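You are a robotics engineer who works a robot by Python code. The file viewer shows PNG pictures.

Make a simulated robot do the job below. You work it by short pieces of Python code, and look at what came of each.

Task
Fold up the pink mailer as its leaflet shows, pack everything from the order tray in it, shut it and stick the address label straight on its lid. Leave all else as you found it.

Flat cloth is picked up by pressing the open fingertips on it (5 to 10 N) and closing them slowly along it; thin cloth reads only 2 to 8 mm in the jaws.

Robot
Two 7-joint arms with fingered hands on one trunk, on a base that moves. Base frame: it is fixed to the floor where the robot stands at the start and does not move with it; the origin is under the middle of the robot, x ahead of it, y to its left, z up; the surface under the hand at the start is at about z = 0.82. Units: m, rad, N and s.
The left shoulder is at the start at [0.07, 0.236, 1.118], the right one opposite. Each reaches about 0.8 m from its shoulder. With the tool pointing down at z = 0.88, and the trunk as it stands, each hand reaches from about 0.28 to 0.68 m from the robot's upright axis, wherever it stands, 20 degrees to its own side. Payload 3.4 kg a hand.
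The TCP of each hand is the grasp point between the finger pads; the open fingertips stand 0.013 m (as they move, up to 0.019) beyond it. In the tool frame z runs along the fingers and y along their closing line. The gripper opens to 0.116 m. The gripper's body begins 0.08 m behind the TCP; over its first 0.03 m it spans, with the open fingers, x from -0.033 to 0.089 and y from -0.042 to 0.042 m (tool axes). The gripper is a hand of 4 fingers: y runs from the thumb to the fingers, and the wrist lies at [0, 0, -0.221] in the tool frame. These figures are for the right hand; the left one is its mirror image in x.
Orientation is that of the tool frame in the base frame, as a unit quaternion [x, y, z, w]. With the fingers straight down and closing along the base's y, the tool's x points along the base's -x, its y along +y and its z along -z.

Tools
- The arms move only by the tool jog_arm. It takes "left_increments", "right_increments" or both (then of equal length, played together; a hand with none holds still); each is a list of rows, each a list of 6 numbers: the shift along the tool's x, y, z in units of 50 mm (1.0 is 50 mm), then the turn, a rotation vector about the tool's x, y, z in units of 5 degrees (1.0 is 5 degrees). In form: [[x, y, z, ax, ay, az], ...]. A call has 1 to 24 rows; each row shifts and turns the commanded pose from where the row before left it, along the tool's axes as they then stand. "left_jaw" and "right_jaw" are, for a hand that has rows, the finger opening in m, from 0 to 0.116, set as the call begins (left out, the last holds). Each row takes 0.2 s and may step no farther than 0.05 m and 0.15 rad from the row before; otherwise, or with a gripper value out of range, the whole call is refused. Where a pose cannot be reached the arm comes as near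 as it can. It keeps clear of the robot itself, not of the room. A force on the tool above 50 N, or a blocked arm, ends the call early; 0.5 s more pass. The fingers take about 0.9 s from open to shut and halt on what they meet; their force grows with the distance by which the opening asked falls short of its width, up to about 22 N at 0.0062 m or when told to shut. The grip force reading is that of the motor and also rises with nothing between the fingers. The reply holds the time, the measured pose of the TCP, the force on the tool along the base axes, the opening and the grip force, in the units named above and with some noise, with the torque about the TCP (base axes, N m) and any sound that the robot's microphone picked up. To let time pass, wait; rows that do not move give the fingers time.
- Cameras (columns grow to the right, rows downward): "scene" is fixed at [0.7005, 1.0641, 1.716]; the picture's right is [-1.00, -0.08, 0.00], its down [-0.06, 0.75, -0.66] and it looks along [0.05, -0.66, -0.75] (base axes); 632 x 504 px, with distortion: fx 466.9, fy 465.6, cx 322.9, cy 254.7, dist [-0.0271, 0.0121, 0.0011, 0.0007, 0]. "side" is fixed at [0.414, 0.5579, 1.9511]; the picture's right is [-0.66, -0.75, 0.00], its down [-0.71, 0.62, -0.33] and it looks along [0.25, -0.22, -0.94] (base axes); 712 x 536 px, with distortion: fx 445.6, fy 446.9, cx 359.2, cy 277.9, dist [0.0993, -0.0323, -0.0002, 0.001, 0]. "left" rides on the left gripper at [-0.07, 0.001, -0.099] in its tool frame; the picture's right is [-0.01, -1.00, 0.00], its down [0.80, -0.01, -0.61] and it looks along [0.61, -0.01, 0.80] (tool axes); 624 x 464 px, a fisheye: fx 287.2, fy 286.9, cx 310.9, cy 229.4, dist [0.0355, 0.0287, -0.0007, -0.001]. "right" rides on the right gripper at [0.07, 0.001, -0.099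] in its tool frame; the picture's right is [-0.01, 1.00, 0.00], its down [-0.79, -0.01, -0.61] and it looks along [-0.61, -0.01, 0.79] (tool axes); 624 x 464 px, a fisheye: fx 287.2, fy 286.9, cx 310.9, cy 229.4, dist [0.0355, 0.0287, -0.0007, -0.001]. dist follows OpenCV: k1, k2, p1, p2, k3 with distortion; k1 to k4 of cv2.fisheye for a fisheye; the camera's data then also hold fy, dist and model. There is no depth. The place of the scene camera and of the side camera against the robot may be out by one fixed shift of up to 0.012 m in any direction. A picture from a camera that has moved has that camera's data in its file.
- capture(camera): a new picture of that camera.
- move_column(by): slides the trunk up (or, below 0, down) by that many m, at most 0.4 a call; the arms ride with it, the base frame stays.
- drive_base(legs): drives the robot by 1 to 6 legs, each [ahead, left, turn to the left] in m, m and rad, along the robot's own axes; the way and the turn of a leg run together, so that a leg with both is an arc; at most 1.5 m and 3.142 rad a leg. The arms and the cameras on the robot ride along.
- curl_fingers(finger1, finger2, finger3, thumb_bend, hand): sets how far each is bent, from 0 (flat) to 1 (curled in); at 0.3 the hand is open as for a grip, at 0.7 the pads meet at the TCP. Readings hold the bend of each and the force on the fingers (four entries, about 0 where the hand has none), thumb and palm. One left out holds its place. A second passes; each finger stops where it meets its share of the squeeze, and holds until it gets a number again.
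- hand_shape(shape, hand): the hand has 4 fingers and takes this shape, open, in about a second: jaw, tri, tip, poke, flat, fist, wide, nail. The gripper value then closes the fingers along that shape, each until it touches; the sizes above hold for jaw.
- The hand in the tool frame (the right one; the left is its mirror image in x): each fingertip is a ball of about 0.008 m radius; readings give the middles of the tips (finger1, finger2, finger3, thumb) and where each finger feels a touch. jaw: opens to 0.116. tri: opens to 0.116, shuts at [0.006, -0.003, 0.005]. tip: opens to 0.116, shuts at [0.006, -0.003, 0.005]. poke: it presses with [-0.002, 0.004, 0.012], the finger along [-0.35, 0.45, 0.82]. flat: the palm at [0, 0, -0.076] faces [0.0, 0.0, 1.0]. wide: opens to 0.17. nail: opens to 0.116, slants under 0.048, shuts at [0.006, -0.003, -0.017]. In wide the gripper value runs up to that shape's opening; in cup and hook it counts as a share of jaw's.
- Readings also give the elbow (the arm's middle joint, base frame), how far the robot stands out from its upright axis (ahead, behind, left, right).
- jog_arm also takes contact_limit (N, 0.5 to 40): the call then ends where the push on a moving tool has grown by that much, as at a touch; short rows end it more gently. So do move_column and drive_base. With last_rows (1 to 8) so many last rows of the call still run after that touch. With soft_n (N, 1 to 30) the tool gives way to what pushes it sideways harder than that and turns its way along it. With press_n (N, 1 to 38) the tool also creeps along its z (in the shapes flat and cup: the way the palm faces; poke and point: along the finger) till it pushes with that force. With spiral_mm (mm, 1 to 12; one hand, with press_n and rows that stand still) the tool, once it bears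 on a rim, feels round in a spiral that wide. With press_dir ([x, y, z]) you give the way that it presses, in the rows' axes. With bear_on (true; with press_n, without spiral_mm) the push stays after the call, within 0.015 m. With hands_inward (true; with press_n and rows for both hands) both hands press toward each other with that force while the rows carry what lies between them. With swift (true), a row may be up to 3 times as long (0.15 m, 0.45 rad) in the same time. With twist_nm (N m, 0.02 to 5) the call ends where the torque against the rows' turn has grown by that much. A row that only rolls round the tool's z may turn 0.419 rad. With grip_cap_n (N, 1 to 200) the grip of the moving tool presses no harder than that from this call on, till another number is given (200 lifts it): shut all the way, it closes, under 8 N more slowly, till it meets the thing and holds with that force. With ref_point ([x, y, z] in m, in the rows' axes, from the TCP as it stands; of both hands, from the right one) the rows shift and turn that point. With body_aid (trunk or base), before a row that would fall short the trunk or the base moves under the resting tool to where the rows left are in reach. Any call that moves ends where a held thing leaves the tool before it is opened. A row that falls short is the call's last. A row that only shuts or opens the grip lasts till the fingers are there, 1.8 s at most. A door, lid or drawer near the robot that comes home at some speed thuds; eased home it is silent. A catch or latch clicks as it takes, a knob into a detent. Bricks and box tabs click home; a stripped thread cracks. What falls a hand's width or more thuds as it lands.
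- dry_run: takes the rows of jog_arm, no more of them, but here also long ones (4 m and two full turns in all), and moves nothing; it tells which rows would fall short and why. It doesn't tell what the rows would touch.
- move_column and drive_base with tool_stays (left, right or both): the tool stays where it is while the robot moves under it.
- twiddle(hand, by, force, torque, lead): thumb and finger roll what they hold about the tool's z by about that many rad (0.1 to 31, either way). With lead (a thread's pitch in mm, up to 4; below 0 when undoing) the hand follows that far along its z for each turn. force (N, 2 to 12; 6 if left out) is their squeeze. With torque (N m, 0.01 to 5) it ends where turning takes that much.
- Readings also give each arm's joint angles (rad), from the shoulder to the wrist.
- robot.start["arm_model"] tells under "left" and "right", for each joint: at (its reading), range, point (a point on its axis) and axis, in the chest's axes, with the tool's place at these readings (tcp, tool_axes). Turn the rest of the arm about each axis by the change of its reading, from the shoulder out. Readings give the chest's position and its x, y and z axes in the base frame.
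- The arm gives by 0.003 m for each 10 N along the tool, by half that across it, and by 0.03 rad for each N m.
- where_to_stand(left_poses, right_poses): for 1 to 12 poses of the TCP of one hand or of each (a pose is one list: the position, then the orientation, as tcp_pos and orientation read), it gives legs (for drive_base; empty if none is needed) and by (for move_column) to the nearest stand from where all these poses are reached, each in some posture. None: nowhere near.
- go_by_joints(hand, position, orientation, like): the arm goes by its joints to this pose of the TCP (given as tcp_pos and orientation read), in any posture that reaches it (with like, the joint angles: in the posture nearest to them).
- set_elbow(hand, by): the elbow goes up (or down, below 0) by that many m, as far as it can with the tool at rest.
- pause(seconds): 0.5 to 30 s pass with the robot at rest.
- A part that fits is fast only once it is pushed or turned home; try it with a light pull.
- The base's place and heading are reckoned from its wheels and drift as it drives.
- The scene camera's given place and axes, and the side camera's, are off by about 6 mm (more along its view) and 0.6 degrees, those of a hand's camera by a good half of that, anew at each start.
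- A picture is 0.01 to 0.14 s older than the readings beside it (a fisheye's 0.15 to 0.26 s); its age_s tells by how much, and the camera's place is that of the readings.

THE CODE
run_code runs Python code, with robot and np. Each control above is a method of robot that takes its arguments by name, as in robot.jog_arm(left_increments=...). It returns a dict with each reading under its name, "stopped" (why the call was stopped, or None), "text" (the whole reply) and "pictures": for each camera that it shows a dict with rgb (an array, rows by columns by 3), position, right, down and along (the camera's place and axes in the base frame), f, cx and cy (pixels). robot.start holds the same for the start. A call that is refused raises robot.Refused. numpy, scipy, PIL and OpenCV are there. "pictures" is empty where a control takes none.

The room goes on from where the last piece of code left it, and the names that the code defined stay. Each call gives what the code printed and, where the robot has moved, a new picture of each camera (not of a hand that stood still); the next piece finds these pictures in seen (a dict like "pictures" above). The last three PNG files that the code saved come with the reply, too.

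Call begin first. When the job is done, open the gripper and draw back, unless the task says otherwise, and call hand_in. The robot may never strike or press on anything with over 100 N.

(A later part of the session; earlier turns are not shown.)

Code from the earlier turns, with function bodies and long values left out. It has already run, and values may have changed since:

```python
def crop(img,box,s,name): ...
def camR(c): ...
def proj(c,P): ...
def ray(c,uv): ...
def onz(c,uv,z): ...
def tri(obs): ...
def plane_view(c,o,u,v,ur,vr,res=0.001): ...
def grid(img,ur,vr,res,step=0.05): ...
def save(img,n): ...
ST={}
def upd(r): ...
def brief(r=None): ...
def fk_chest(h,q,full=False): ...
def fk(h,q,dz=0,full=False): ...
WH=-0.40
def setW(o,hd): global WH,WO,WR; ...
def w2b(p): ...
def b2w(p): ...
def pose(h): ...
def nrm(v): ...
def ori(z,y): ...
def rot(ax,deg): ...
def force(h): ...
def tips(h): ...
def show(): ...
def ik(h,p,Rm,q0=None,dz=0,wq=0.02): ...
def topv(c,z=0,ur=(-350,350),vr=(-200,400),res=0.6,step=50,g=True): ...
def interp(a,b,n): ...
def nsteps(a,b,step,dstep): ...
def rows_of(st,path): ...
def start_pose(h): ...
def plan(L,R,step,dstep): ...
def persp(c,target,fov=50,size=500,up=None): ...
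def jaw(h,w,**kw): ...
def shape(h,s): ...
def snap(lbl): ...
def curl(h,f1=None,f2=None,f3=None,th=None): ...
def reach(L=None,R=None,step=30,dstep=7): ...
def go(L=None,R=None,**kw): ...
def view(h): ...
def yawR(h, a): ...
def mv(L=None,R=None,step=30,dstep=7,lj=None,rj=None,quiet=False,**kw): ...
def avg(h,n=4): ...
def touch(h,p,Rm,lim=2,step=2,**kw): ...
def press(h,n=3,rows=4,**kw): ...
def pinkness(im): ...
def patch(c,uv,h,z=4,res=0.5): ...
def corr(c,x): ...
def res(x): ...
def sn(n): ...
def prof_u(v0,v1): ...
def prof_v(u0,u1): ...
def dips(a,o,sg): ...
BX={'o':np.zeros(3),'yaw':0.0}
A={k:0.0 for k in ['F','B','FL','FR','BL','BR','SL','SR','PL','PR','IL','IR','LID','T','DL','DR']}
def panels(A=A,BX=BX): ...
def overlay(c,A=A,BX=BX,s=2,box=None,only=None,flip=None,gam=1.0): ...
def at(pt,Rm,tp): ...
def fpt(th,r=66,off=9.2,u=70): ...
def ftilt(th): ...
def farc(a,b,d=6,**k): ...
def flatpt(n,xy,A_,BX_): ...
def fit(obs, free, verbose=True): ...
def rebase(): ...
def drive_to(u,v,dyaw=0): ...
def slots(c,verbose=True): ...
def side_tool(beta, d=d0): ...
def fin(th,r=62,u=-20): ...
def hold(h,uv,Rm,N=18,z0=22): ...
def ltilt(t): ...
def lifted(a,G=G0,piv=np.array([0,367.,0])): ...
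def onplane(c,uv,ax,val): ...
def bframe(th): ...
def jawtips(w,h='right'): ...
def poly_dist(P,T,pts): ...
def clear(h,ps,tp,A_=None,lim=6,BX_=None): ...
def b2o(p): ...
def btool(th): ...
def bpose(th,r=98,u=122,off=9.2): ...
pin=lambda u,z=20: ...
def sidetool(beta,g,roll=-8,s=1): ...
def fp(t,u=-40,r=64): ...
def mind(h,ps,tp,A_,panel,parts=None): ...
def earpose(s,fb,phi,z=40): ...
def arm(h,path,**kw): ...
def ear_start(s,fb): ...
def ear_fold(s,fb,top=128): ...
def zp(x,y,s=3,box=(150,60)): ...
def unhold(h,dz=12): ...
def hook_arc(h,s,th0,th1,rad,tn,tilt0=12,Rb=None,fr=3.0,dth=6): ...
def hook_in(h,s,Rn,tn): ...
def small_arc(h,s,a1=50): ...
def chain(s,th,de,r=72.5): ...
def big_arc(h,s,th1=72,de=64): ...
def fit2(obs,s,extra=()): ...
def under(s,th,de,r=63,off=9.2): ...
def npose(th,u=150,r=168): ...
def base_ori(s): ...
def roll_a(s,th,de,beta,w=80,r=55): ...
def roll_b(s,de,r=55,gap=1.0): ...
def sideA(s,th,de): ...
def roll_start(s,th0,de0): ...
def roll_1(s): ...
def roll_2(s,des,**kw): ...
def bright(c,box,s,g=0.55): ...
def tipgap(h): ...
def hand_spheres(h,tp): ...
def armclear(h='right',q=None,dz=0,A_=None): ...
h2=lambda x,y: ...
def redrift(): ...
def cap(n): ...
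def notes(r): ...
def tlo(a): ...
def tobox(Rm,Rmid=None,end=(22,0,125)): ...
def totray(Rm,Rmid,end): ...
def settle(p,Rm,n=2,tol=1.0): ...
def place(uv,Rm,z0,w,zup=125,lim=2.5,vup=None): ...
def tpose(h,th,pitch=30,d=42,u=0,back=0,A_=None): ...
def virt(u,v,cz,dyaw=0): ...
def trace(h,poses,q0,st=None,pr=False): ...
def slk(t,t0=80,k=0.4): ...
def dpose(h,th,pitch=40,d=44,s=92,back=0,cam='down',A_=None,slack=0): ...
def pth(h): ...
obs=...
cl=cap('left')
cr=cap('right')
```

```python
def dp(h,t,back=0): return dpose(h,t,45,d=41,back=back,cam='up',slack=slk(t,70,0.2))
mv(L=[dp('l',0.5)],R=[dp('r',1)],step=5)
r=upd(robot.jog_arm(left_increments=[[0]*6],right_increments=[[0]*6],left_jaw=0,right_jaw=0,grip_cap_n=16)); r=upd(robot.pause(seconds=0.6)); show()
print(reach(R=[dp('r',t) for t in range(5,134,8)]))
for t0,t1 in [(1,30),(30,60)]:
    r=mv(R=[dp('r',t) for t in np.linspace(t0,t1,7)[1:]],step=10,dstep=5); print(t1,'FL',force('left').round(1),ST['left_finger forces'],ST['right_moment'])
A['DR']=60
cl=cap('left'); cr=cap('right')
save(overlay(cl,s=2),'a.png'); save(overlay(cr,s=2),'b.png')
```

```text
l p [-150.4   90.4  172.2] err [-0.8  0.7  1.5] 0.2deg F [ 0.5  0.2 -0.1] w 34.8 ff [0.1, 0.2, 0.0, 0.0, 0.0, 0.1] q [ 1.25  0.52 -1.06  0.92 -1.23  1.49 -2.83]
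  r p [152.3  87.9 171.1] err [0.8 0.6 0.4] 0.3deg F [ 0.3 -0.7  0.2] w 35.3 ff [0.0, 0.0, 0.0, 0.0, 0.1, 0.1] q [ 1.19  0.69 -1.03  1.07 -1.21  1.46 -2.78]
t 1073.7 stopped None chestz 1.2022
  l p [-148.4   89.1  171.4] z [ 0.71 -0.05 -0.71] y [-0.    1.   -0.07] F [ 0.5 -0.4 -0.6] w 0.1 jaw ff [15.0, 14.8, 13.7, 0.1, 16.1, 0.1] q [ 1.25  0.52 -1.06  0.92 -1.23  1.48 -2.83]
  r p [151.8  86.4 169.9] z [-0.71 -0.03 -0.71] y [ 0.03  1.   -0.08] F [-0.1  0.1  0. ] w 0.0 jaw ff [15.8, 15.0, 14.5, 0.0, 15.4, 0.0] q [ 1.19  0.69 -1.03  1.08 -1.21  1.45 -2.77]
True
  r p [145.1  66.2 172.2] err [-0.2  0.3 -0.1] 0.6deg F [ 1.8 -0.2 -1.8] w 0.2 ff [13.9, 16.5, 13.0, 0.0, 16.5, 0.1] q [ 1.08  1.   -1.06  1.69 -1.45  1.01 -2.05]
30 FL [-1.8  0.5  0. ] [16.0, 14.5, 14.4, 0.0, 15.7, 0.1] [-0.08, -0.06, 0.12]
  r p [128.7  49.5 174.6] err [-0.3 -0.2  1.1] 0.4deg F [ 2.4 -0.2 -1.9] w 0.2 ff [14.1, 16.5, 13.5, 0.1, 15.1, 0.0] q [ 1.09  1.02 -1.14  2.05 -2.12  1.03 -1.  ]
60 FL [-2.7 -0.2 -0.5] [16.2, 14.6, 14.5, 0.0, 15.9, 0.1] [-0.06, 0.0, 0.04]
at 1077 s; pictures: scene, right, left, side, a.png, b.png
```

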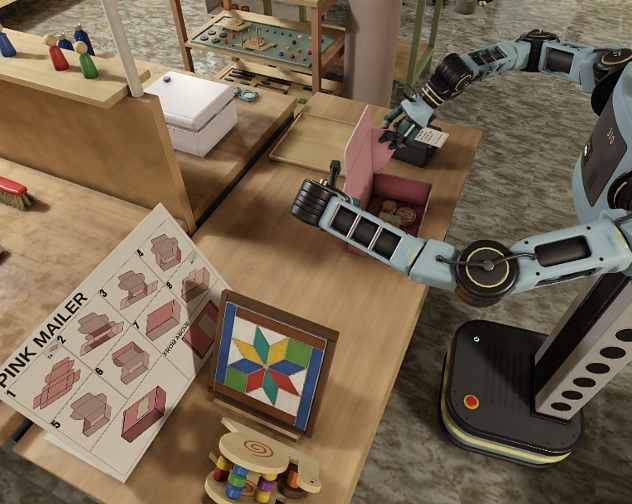

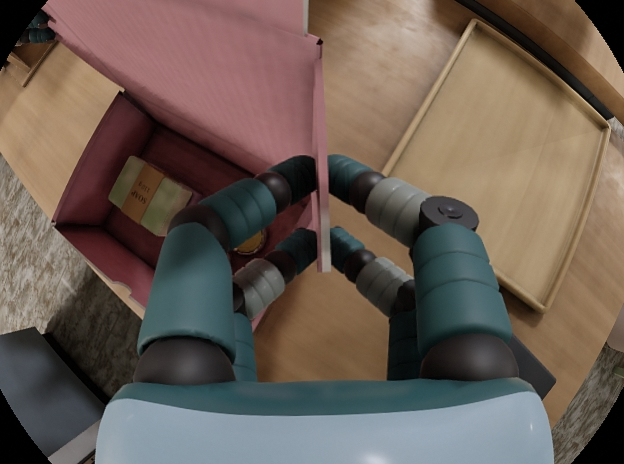

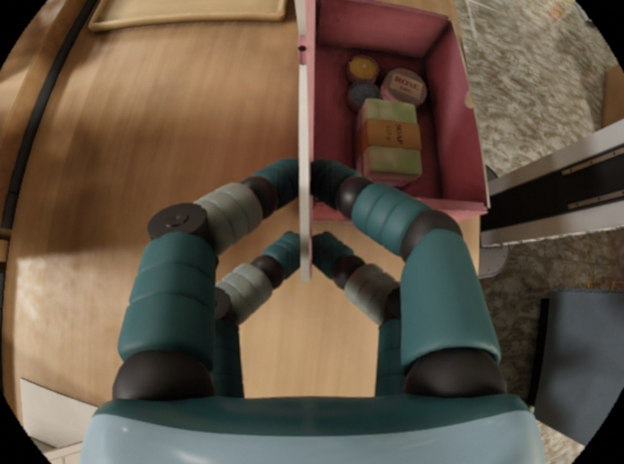

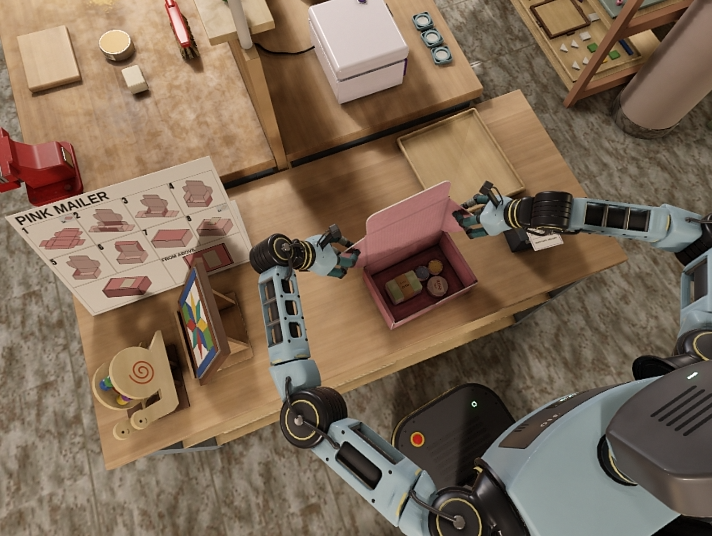

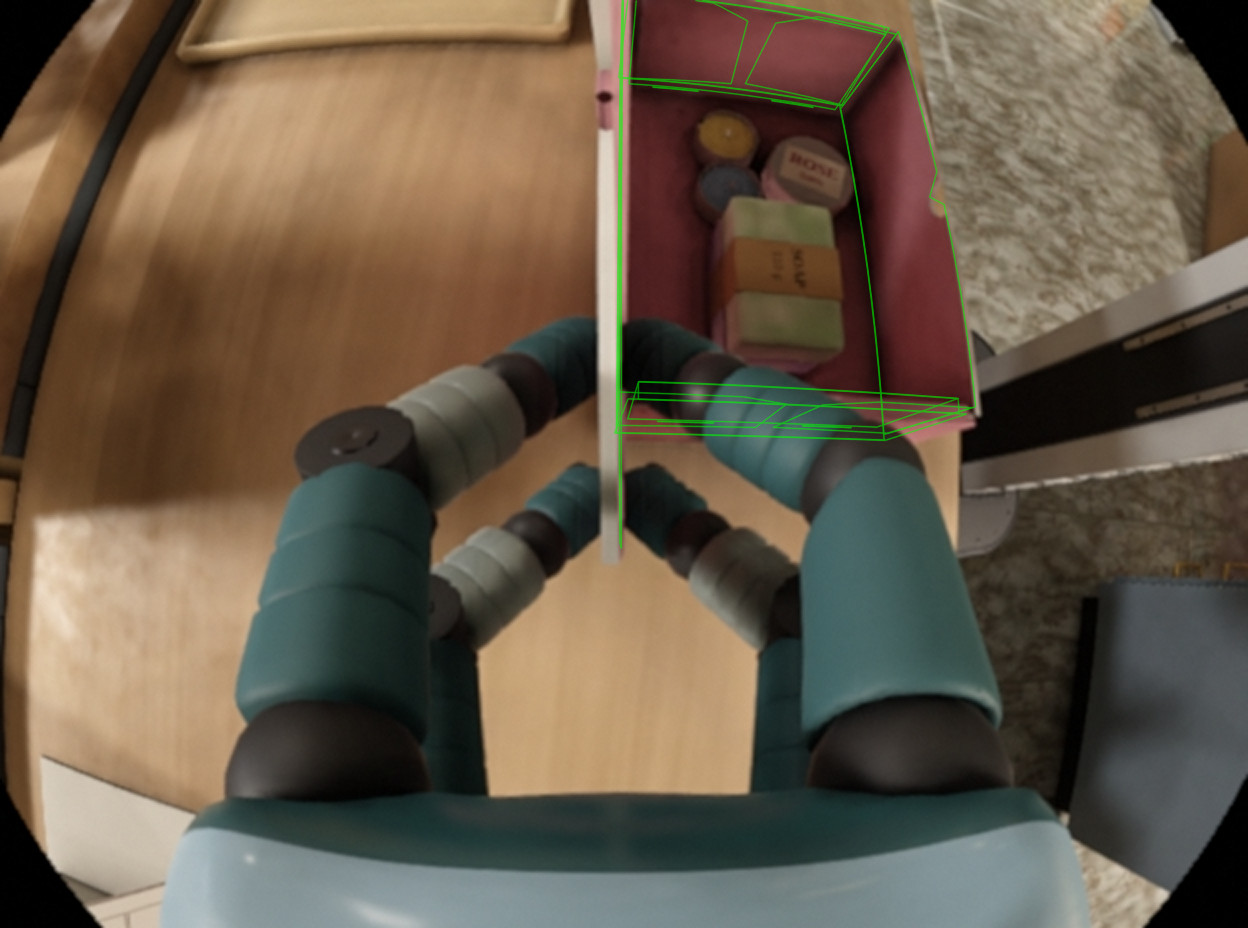

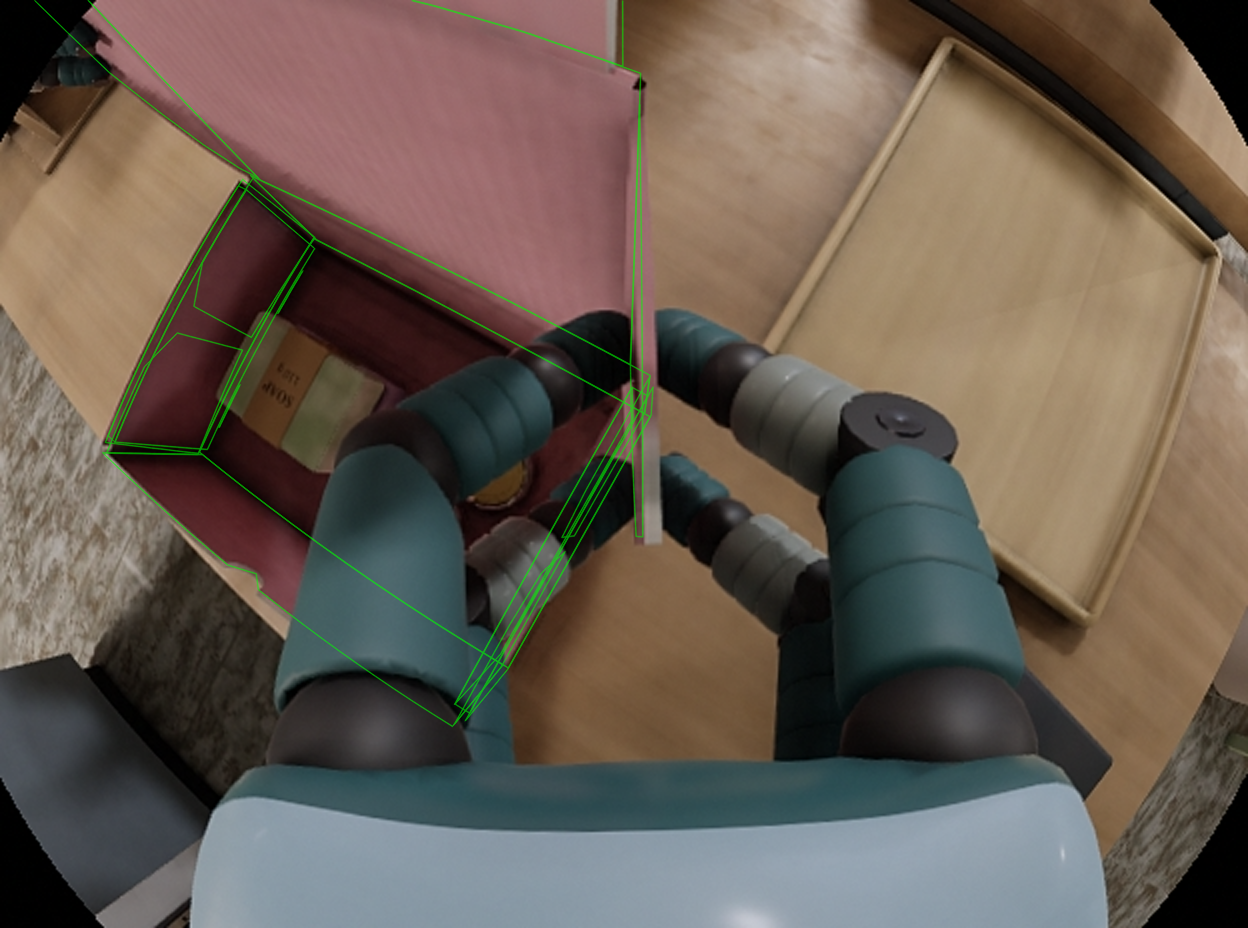

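```python
for t0,t1 in [(60,85),(85,105),(105,120),(120,132)]:
    r=go(R=[dp('r',t) for t in np.linspace(t0,t1,6)[1:]],step=10,dstep=5); print(t1,'FL',force('left').round(1),ST['left_finger forces'],ST['right_moment'])
    A['DR']=t1
    if r['stopped'] or np.linalg.norm(force('right'))>14: break
cl=cap('left'); cr=cap('right')
save(overlay(cl,s=2),'a.png'); save(overlay(cr,s=2),'b.png')
```

```text
r p [109.3  43.5 174.5] err [-1.5 -0.6  0.6] 0.5deg F [ 3.  -1.  -0.7] w 0.2 ff [15.2, 15.8, 13.5, 0.1, 14.7, 0.0] q [ 1.13  0.83 -1.21  2.1  -2.44  1.38 -0.44]
85 FL [-2.3  0.5  1. ] [16.3, 14.8, 14.8, 0.0, 15.3, 0.0] [-0.09, 0.05, -0.05]
  r p [ 96.9  45.2 173.7] err [ 1.2 -0.2 -0.1] 0.6deg F [ 2.5 -1.2  0.3] w 0.2 ff [14.7, 16.5, 13.7, 0.0, 15.3, 0.0] q [ 1.14  0.65 -1.23  2.02 -2.57  1.62 -0.14]
105 FL [-1.8  0.7  0.2] [16.2, 14.6, 14.9, 0.0, 15.1, 0.0] [-0.07, 0.03, 0.03]
  r p [ 84.5  50.7 172.9] err [-0.7  1.  -0.6] 0.3deg F [ 2.2 -0.8  1.8] w 0.2 ff [15.9, 16.3, 13.4, 0.0, 15.8, 0.1] q [ 1.25  0.51 -1.35  1.9  -2.56  1.74  0.13]
120 FL [-2.9 -0.5 -0.8] [16.1, 14.6, 14.8, 0.1, 15.3, 0.0] [-0.09, 0.02, -0.04]
  r p [ 77.8  55.6 171.4] err [ 0.1  0.7 -1.7] 0.3deg F [ 2.8 -1.5  0.8] w 0.2 ff [15.2, 16.5, 12.9, 0.0, 15.8, 0.0] q [ 1.37  0.42 -1.49  1.78 -2.48  1.79  0.35]
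132 FL [-2.4  1.3 -0.4] [15.9, 14.8, 15.2, 0.0, 14.8, 0.0] [-0.11, 0.07, -0.02]
at 1083 s; pictures: scene, right, side, a.png, b.png
```

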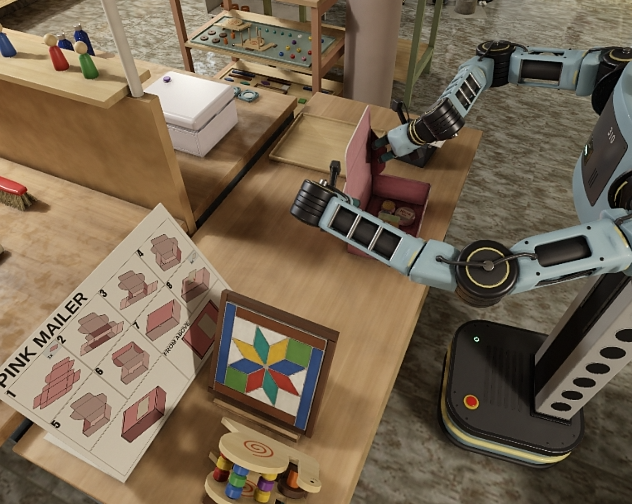

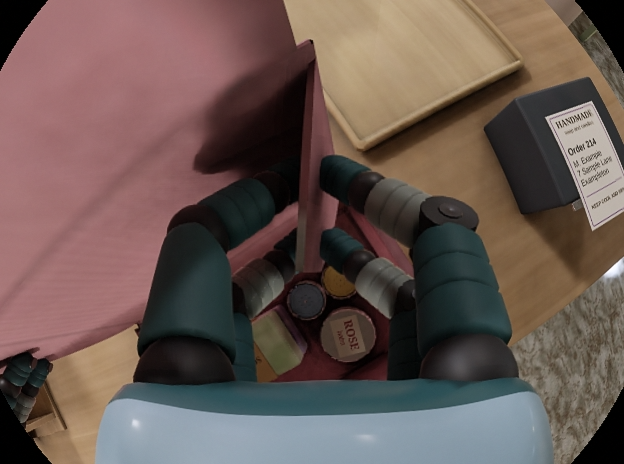

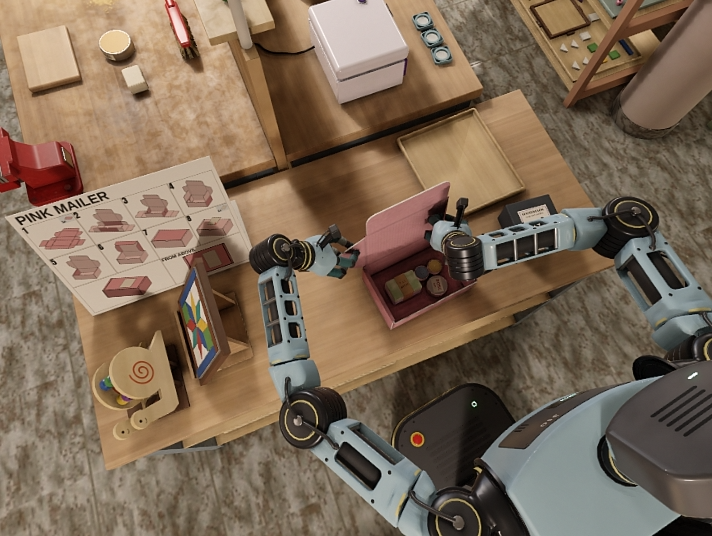

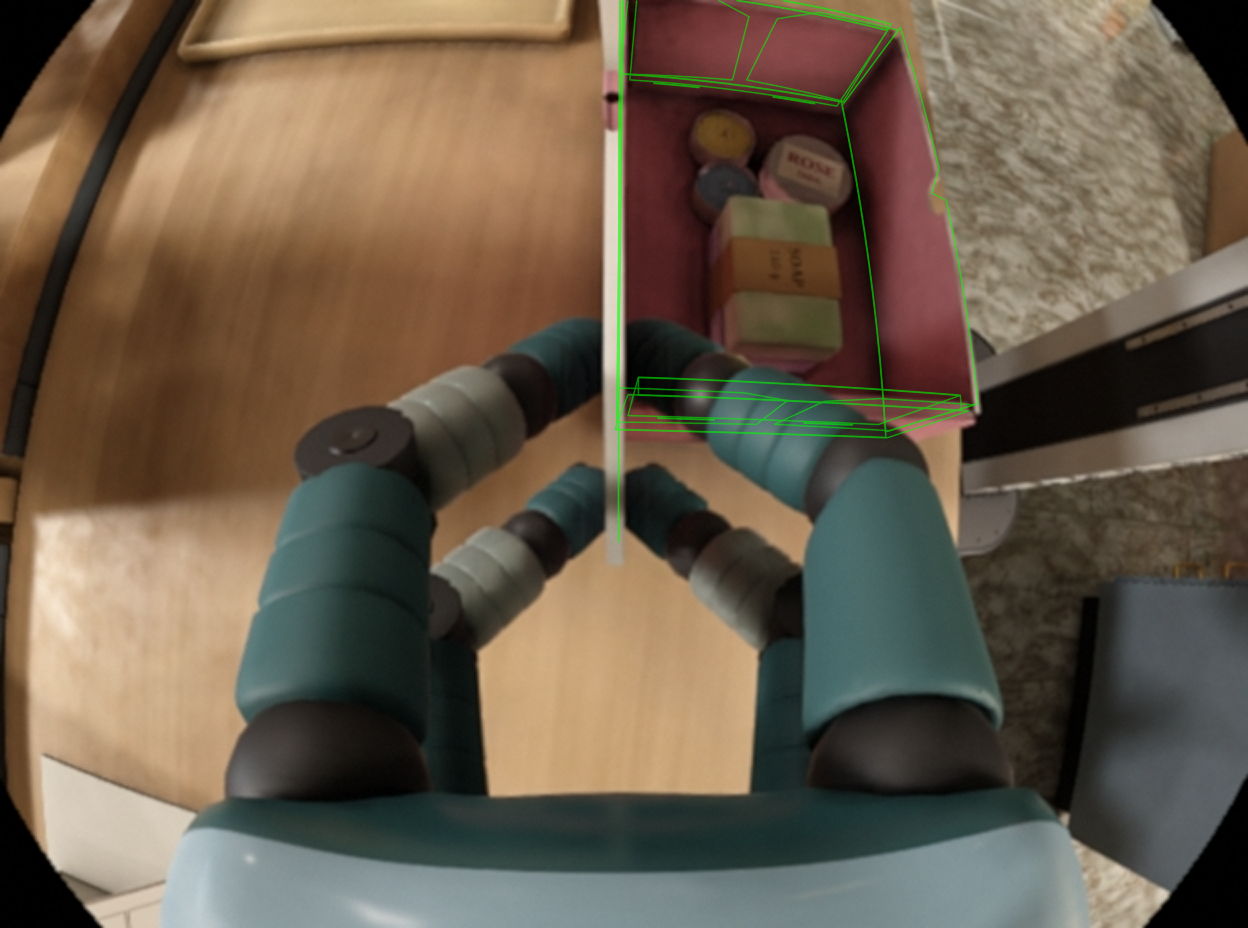

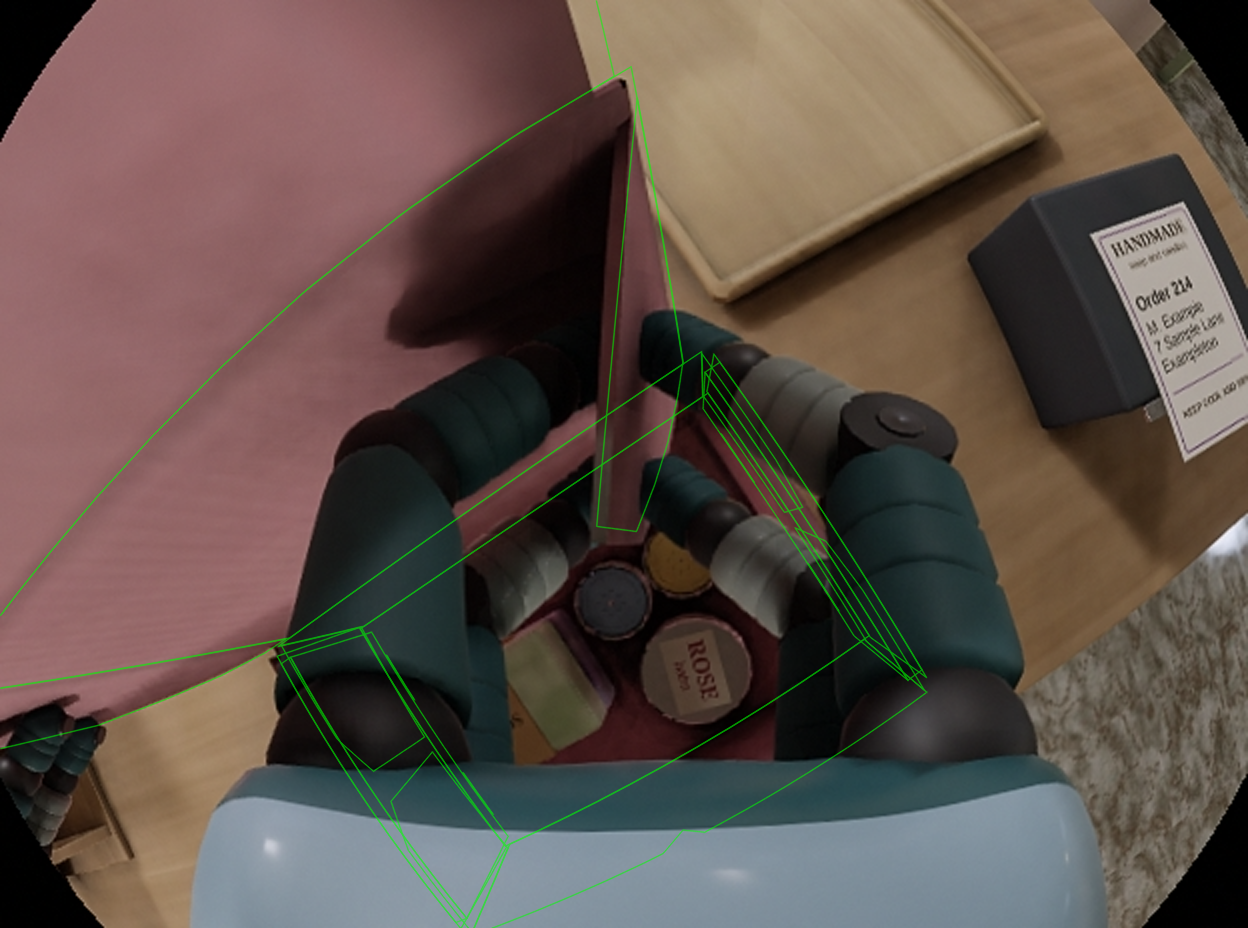

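```python
r=go(R=[dp('r',t) for t in np.linspace(132,95,8)[1:]],step=10,dstep=5)
r=jaw('r',34); r=upd(robot.pause(seconds=0.6)); print(notes(r),ST['right_finger forces'])
A['DR']=95
cr=cap('right'); save(overlay(cr,s=2),'b.png')
```

```text
r p [103.7  43.3 173.8] err [ 0.5 -0.8 -0.1] 0.6deg F [ 0.5 -0.1 -0.8] w 0.9 ff [14.2, 14.9, 13.7, 0.1, 15.5, 0.1] q [ 1.44  0.79 -1.56  2.08 -2.39  1.36 -0.1 ]
[] [0.1, 0.0, 0.0, 0.0, 0.0, 0.0]
at 1087 s; pictures: scene, right, side, b.png
```

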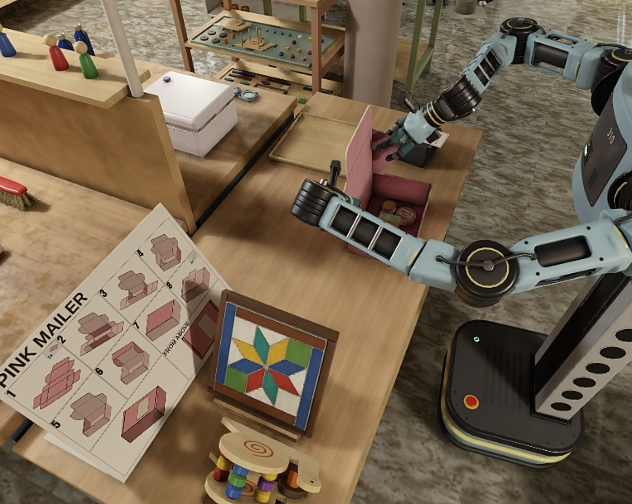

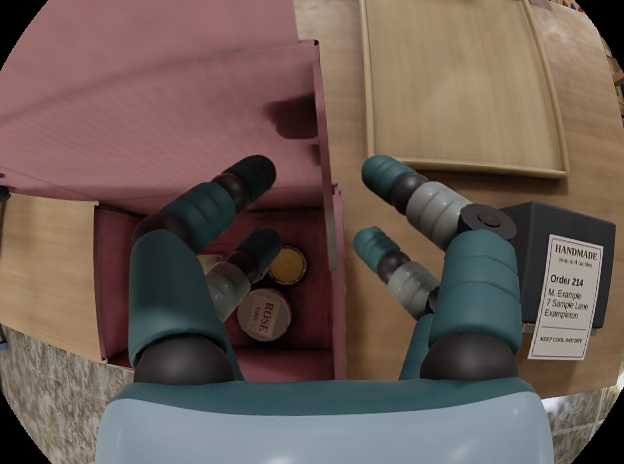

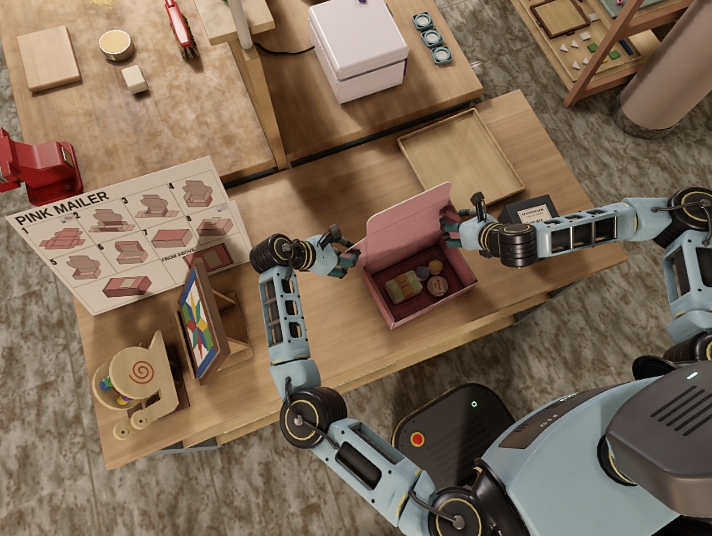

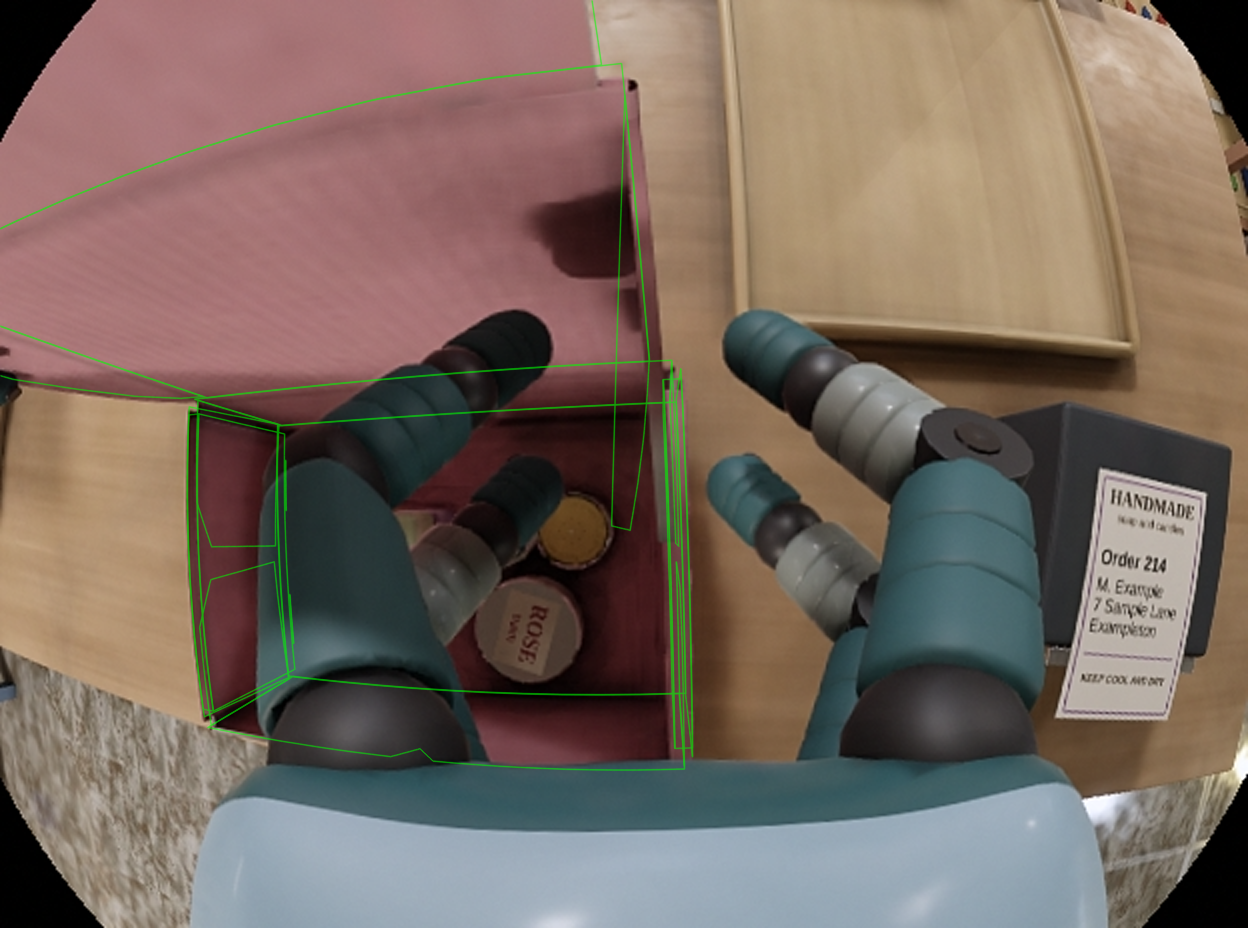

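```python
save(bright(cr,(290,20,370,290),4,0.6),'a.png')
obs=[(cr,'LID',(106.5,298),h2(632,85)),(cr,'DR',(172,270),h2(668,538)),(cr,'F',(-114.7,-152.5),h2(212,727)),(cr,'B',(-114.7,150.4),h2(194,402)),(cr,'B',(114.7,150.4),h2(670,366))]
fit(obs,['u','v','LID','DR'])
```

```text
{'u': 1.1, 'v': -0.2, 'LID': -0.4, 'DR': 87.6} res [0.6 0.5 1.5 0.5 1.7]
at 1087 s; pictures: a.png
```

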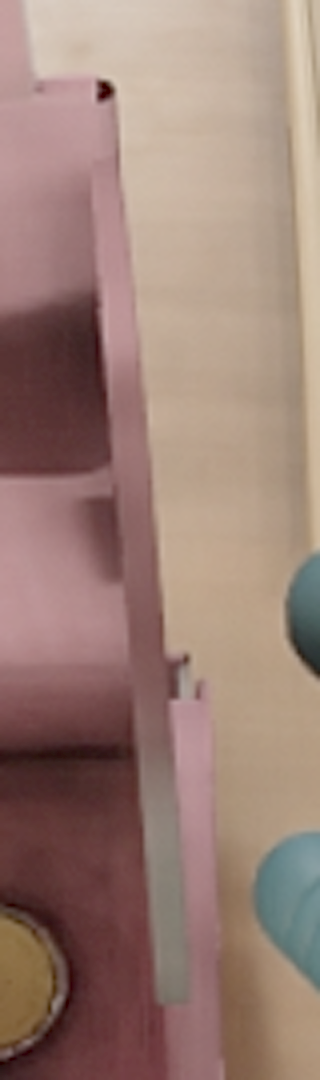

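```python
BX['o']=np.array([0.5,0.3,0]); 
def dp(h,t,back=0,d=44): return dpose(h,t,45,d=d,back=back,cam='up',slack=slk(t,70,0.2))
print(clear('r',dp('r',138),jawtips(2),{'DR':138},lim=10))
mv(R=[dp('r',88)],step=4)
r=jaw('r',0); r=upd(robot.pause(seconds=0.6)); print(ST['right_finger forces'],force('right'))
for t0,t1 in [(88,120),(120,138)]:
    r=go(R=[dp('r',t) for t in np.linspace(t0,t1,7)[1:]],step=10,dstep=5); print(t1,'FL',force('left').round(1),ST['right_moment'])
cr=cap('right'); save(overlay(cr,{**A,'DR':138},s=2),'a.png')
r=go(R=[dp('r',t) for t in np.linspace(138,95,8)[1:]],step=10,dstep=5)
r=jaw('r',34); r=upd(robot.pause(seconds=0.6)); print(notes(r),ST['right_finger forces'])
A['DR']=95
cr=cap('right'); save(overlay(cr,s=2),'b.png')
```

```text
{'thtip-LID': 6, 'thdist-LID': 7, 'f1tip-DR': 0, 'f1dist-DR': 8, 'f2tip-DR': 0, 'f2dist-DR': 8, 'f3tip-DR': 0, 'f3dist-DR': 3, 'thtip-DR': 0, 'thdist-DR': 3}
  r p [107.8  40.4 175.7] err [-0.9  1.2  1.8] 0.4deg F [-1.3  0.   0.1] w 33.0 ff [0.0, 0.0, 0.1, 0.0, 0.0, 0.1] q [ 1.45  0.85 -1.57  2.11 -2.38  1.28 -0.21]
[15.2, 12.5, 13.0, 0.0, 13.5, 0.0] [1.9346 0.9577 0.2   ]
  r p [ 84.7  46.  173.5] err [0.9 0.7 0.1] 0.5deg F [ 4.  -0.9  0.8] w 2.6 ff [17.5, 13.5, 12.9, 0.1, 14.0, 0.0] q [ 1.43  0.53 -1.56  1.92 -2.43  1.66  0.26]
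120 FL [-3.5  0.1 -0.1] [-0.09, 0.02, -0.1]
  r p [ 71.9  52.2 171.6] err [-0.5 -2.1 -1.2] 0.6deg F [ 6.6 -0.5  1.1] w 1.6 ff [15.9, 14.3, 12.9, 0.0, 12.5, 0.0] q [ 1.51  0.34 -1.65  1.72 -2.35  1.77  0.53]
138 FL [-6.7  0.7 -0.6] [-0.04, 0.06, -0.09]
  r p [101.7  38.3 173.9] err [-1.3 -1.1  0. ] 0.6deg F [ 1.5 -0.4 -0.1] w 2.2 ff [15.9, 12.5, 13.9, 0.0, 13.3, 0.1] q [ 1.56  0.79 -1.7   2.1  -2.38  1.3  -0.02]
[] [0.0, 0.0, 0.1, 0.0, 0.0, 0.0]
at 1099 s; pictures: scene, side, a.png, b.png
```

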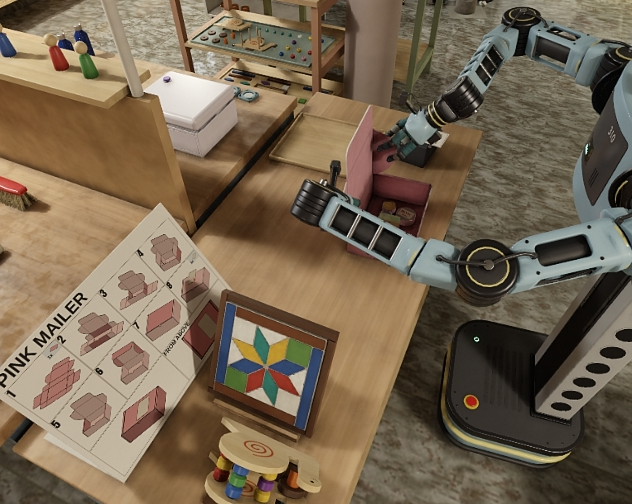

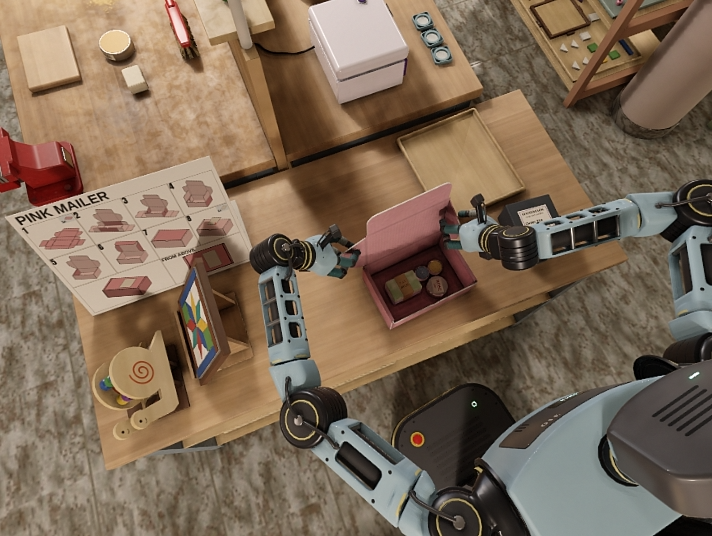

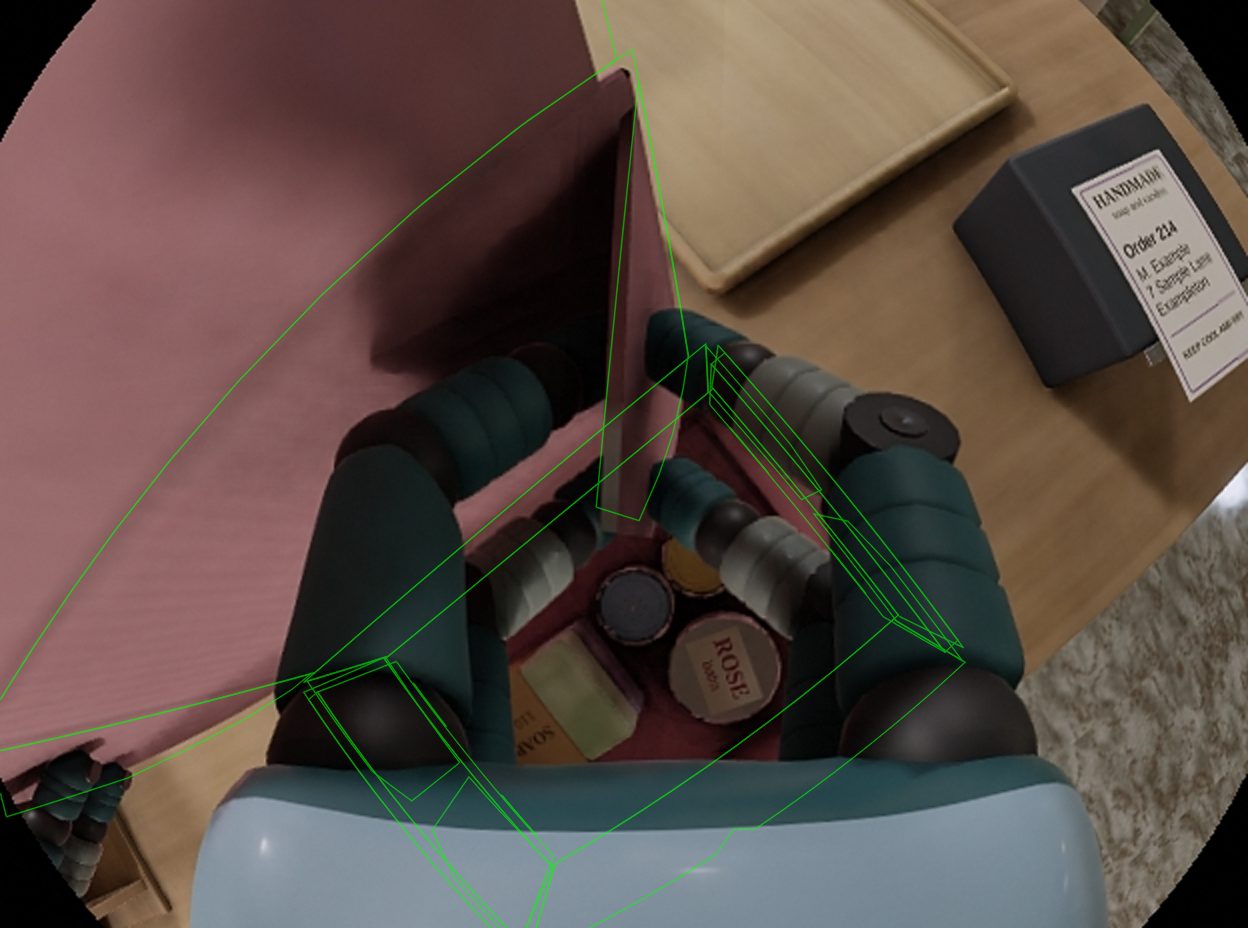

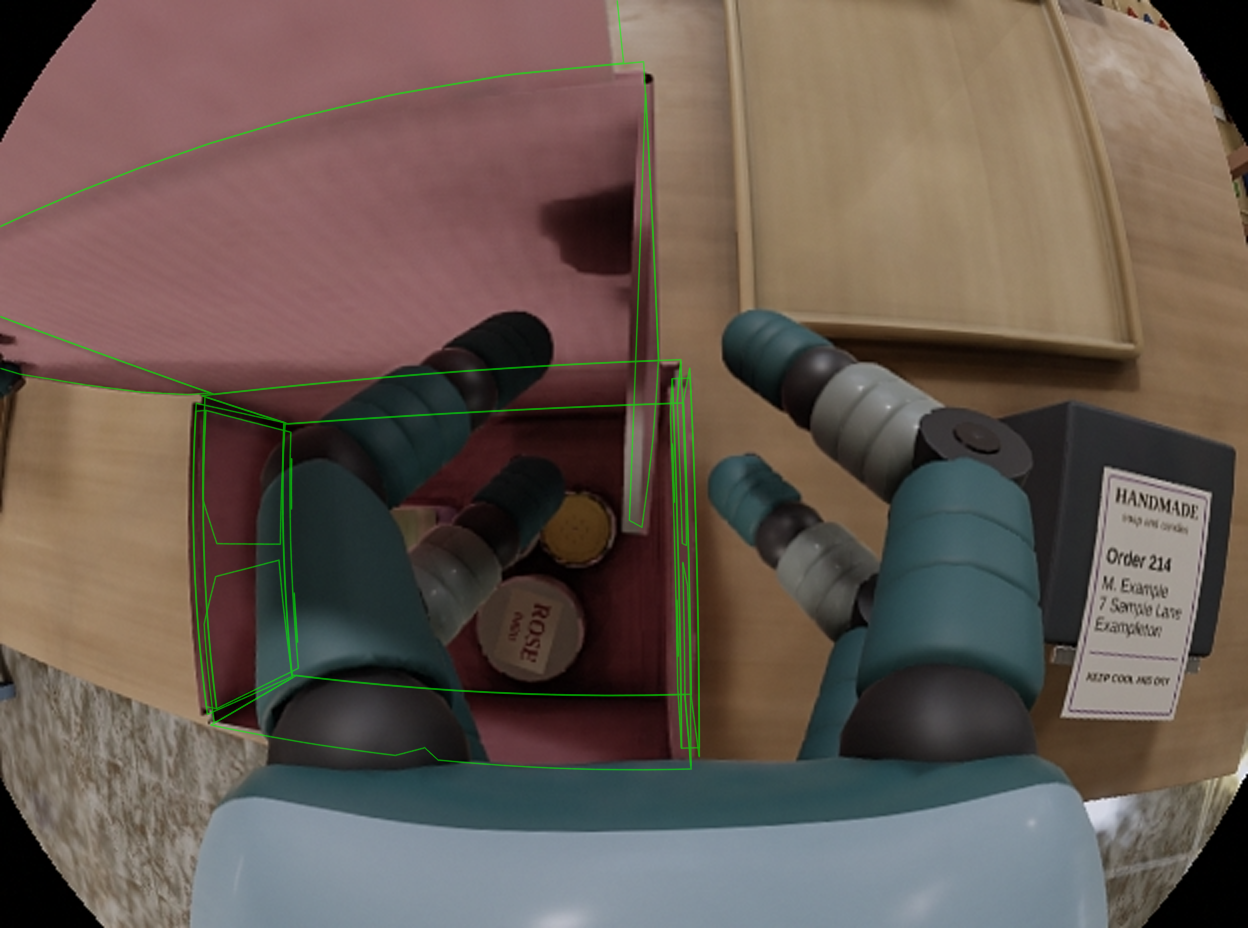

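```python
r=jaw('r',0); r=upd(robot.pause(seconds=0.6)); print(ST['right_finger forces'],force('right'))
r=jaw('l',30); r=upd(robot.pause(seconds=0.5))
r=go(R=[dp('r',t) for t in np.linspace(95,76,5)[1:]],L=[dp('l',0.5)]*4,step=10,dstep=5); A['DR']=76
cl=cap('left'); save(overlay(cl,s=2),'a.png')
print(reach(L=[dp('l',t) for t in range(5,139,7)]))
```

```text
[15.5, 12.3, 11.4, 0.1, 16.0, 0.1] [-0.261   1.5817  0.2   ]
  l p [-153.1   86.8  171.9] err [-0.7 -1.1  1.2] 0.1deg F [0.3 0.1 0. ] w 30.5 ff [0.0, 0.0, 0.0, 0.0, 0.0, 0.0] q [ 1.25  0.54 -1.06  0.96 -1.23  1.48 -2.82]
  r p [118.4  43.2 174.2] err [0.1 2.6 0.4] 0.5deg F [-1.1  0.6  0.1] w 0.2 ff [16.6, 11.7, 12.1, 0.0, 16.7, 0.1] q [ 1.59  0.96 -1.7   2.12 -2.24  1.06 -0.43]
True
at 1105 s; pictures: scene, right, left, side, a.png
```

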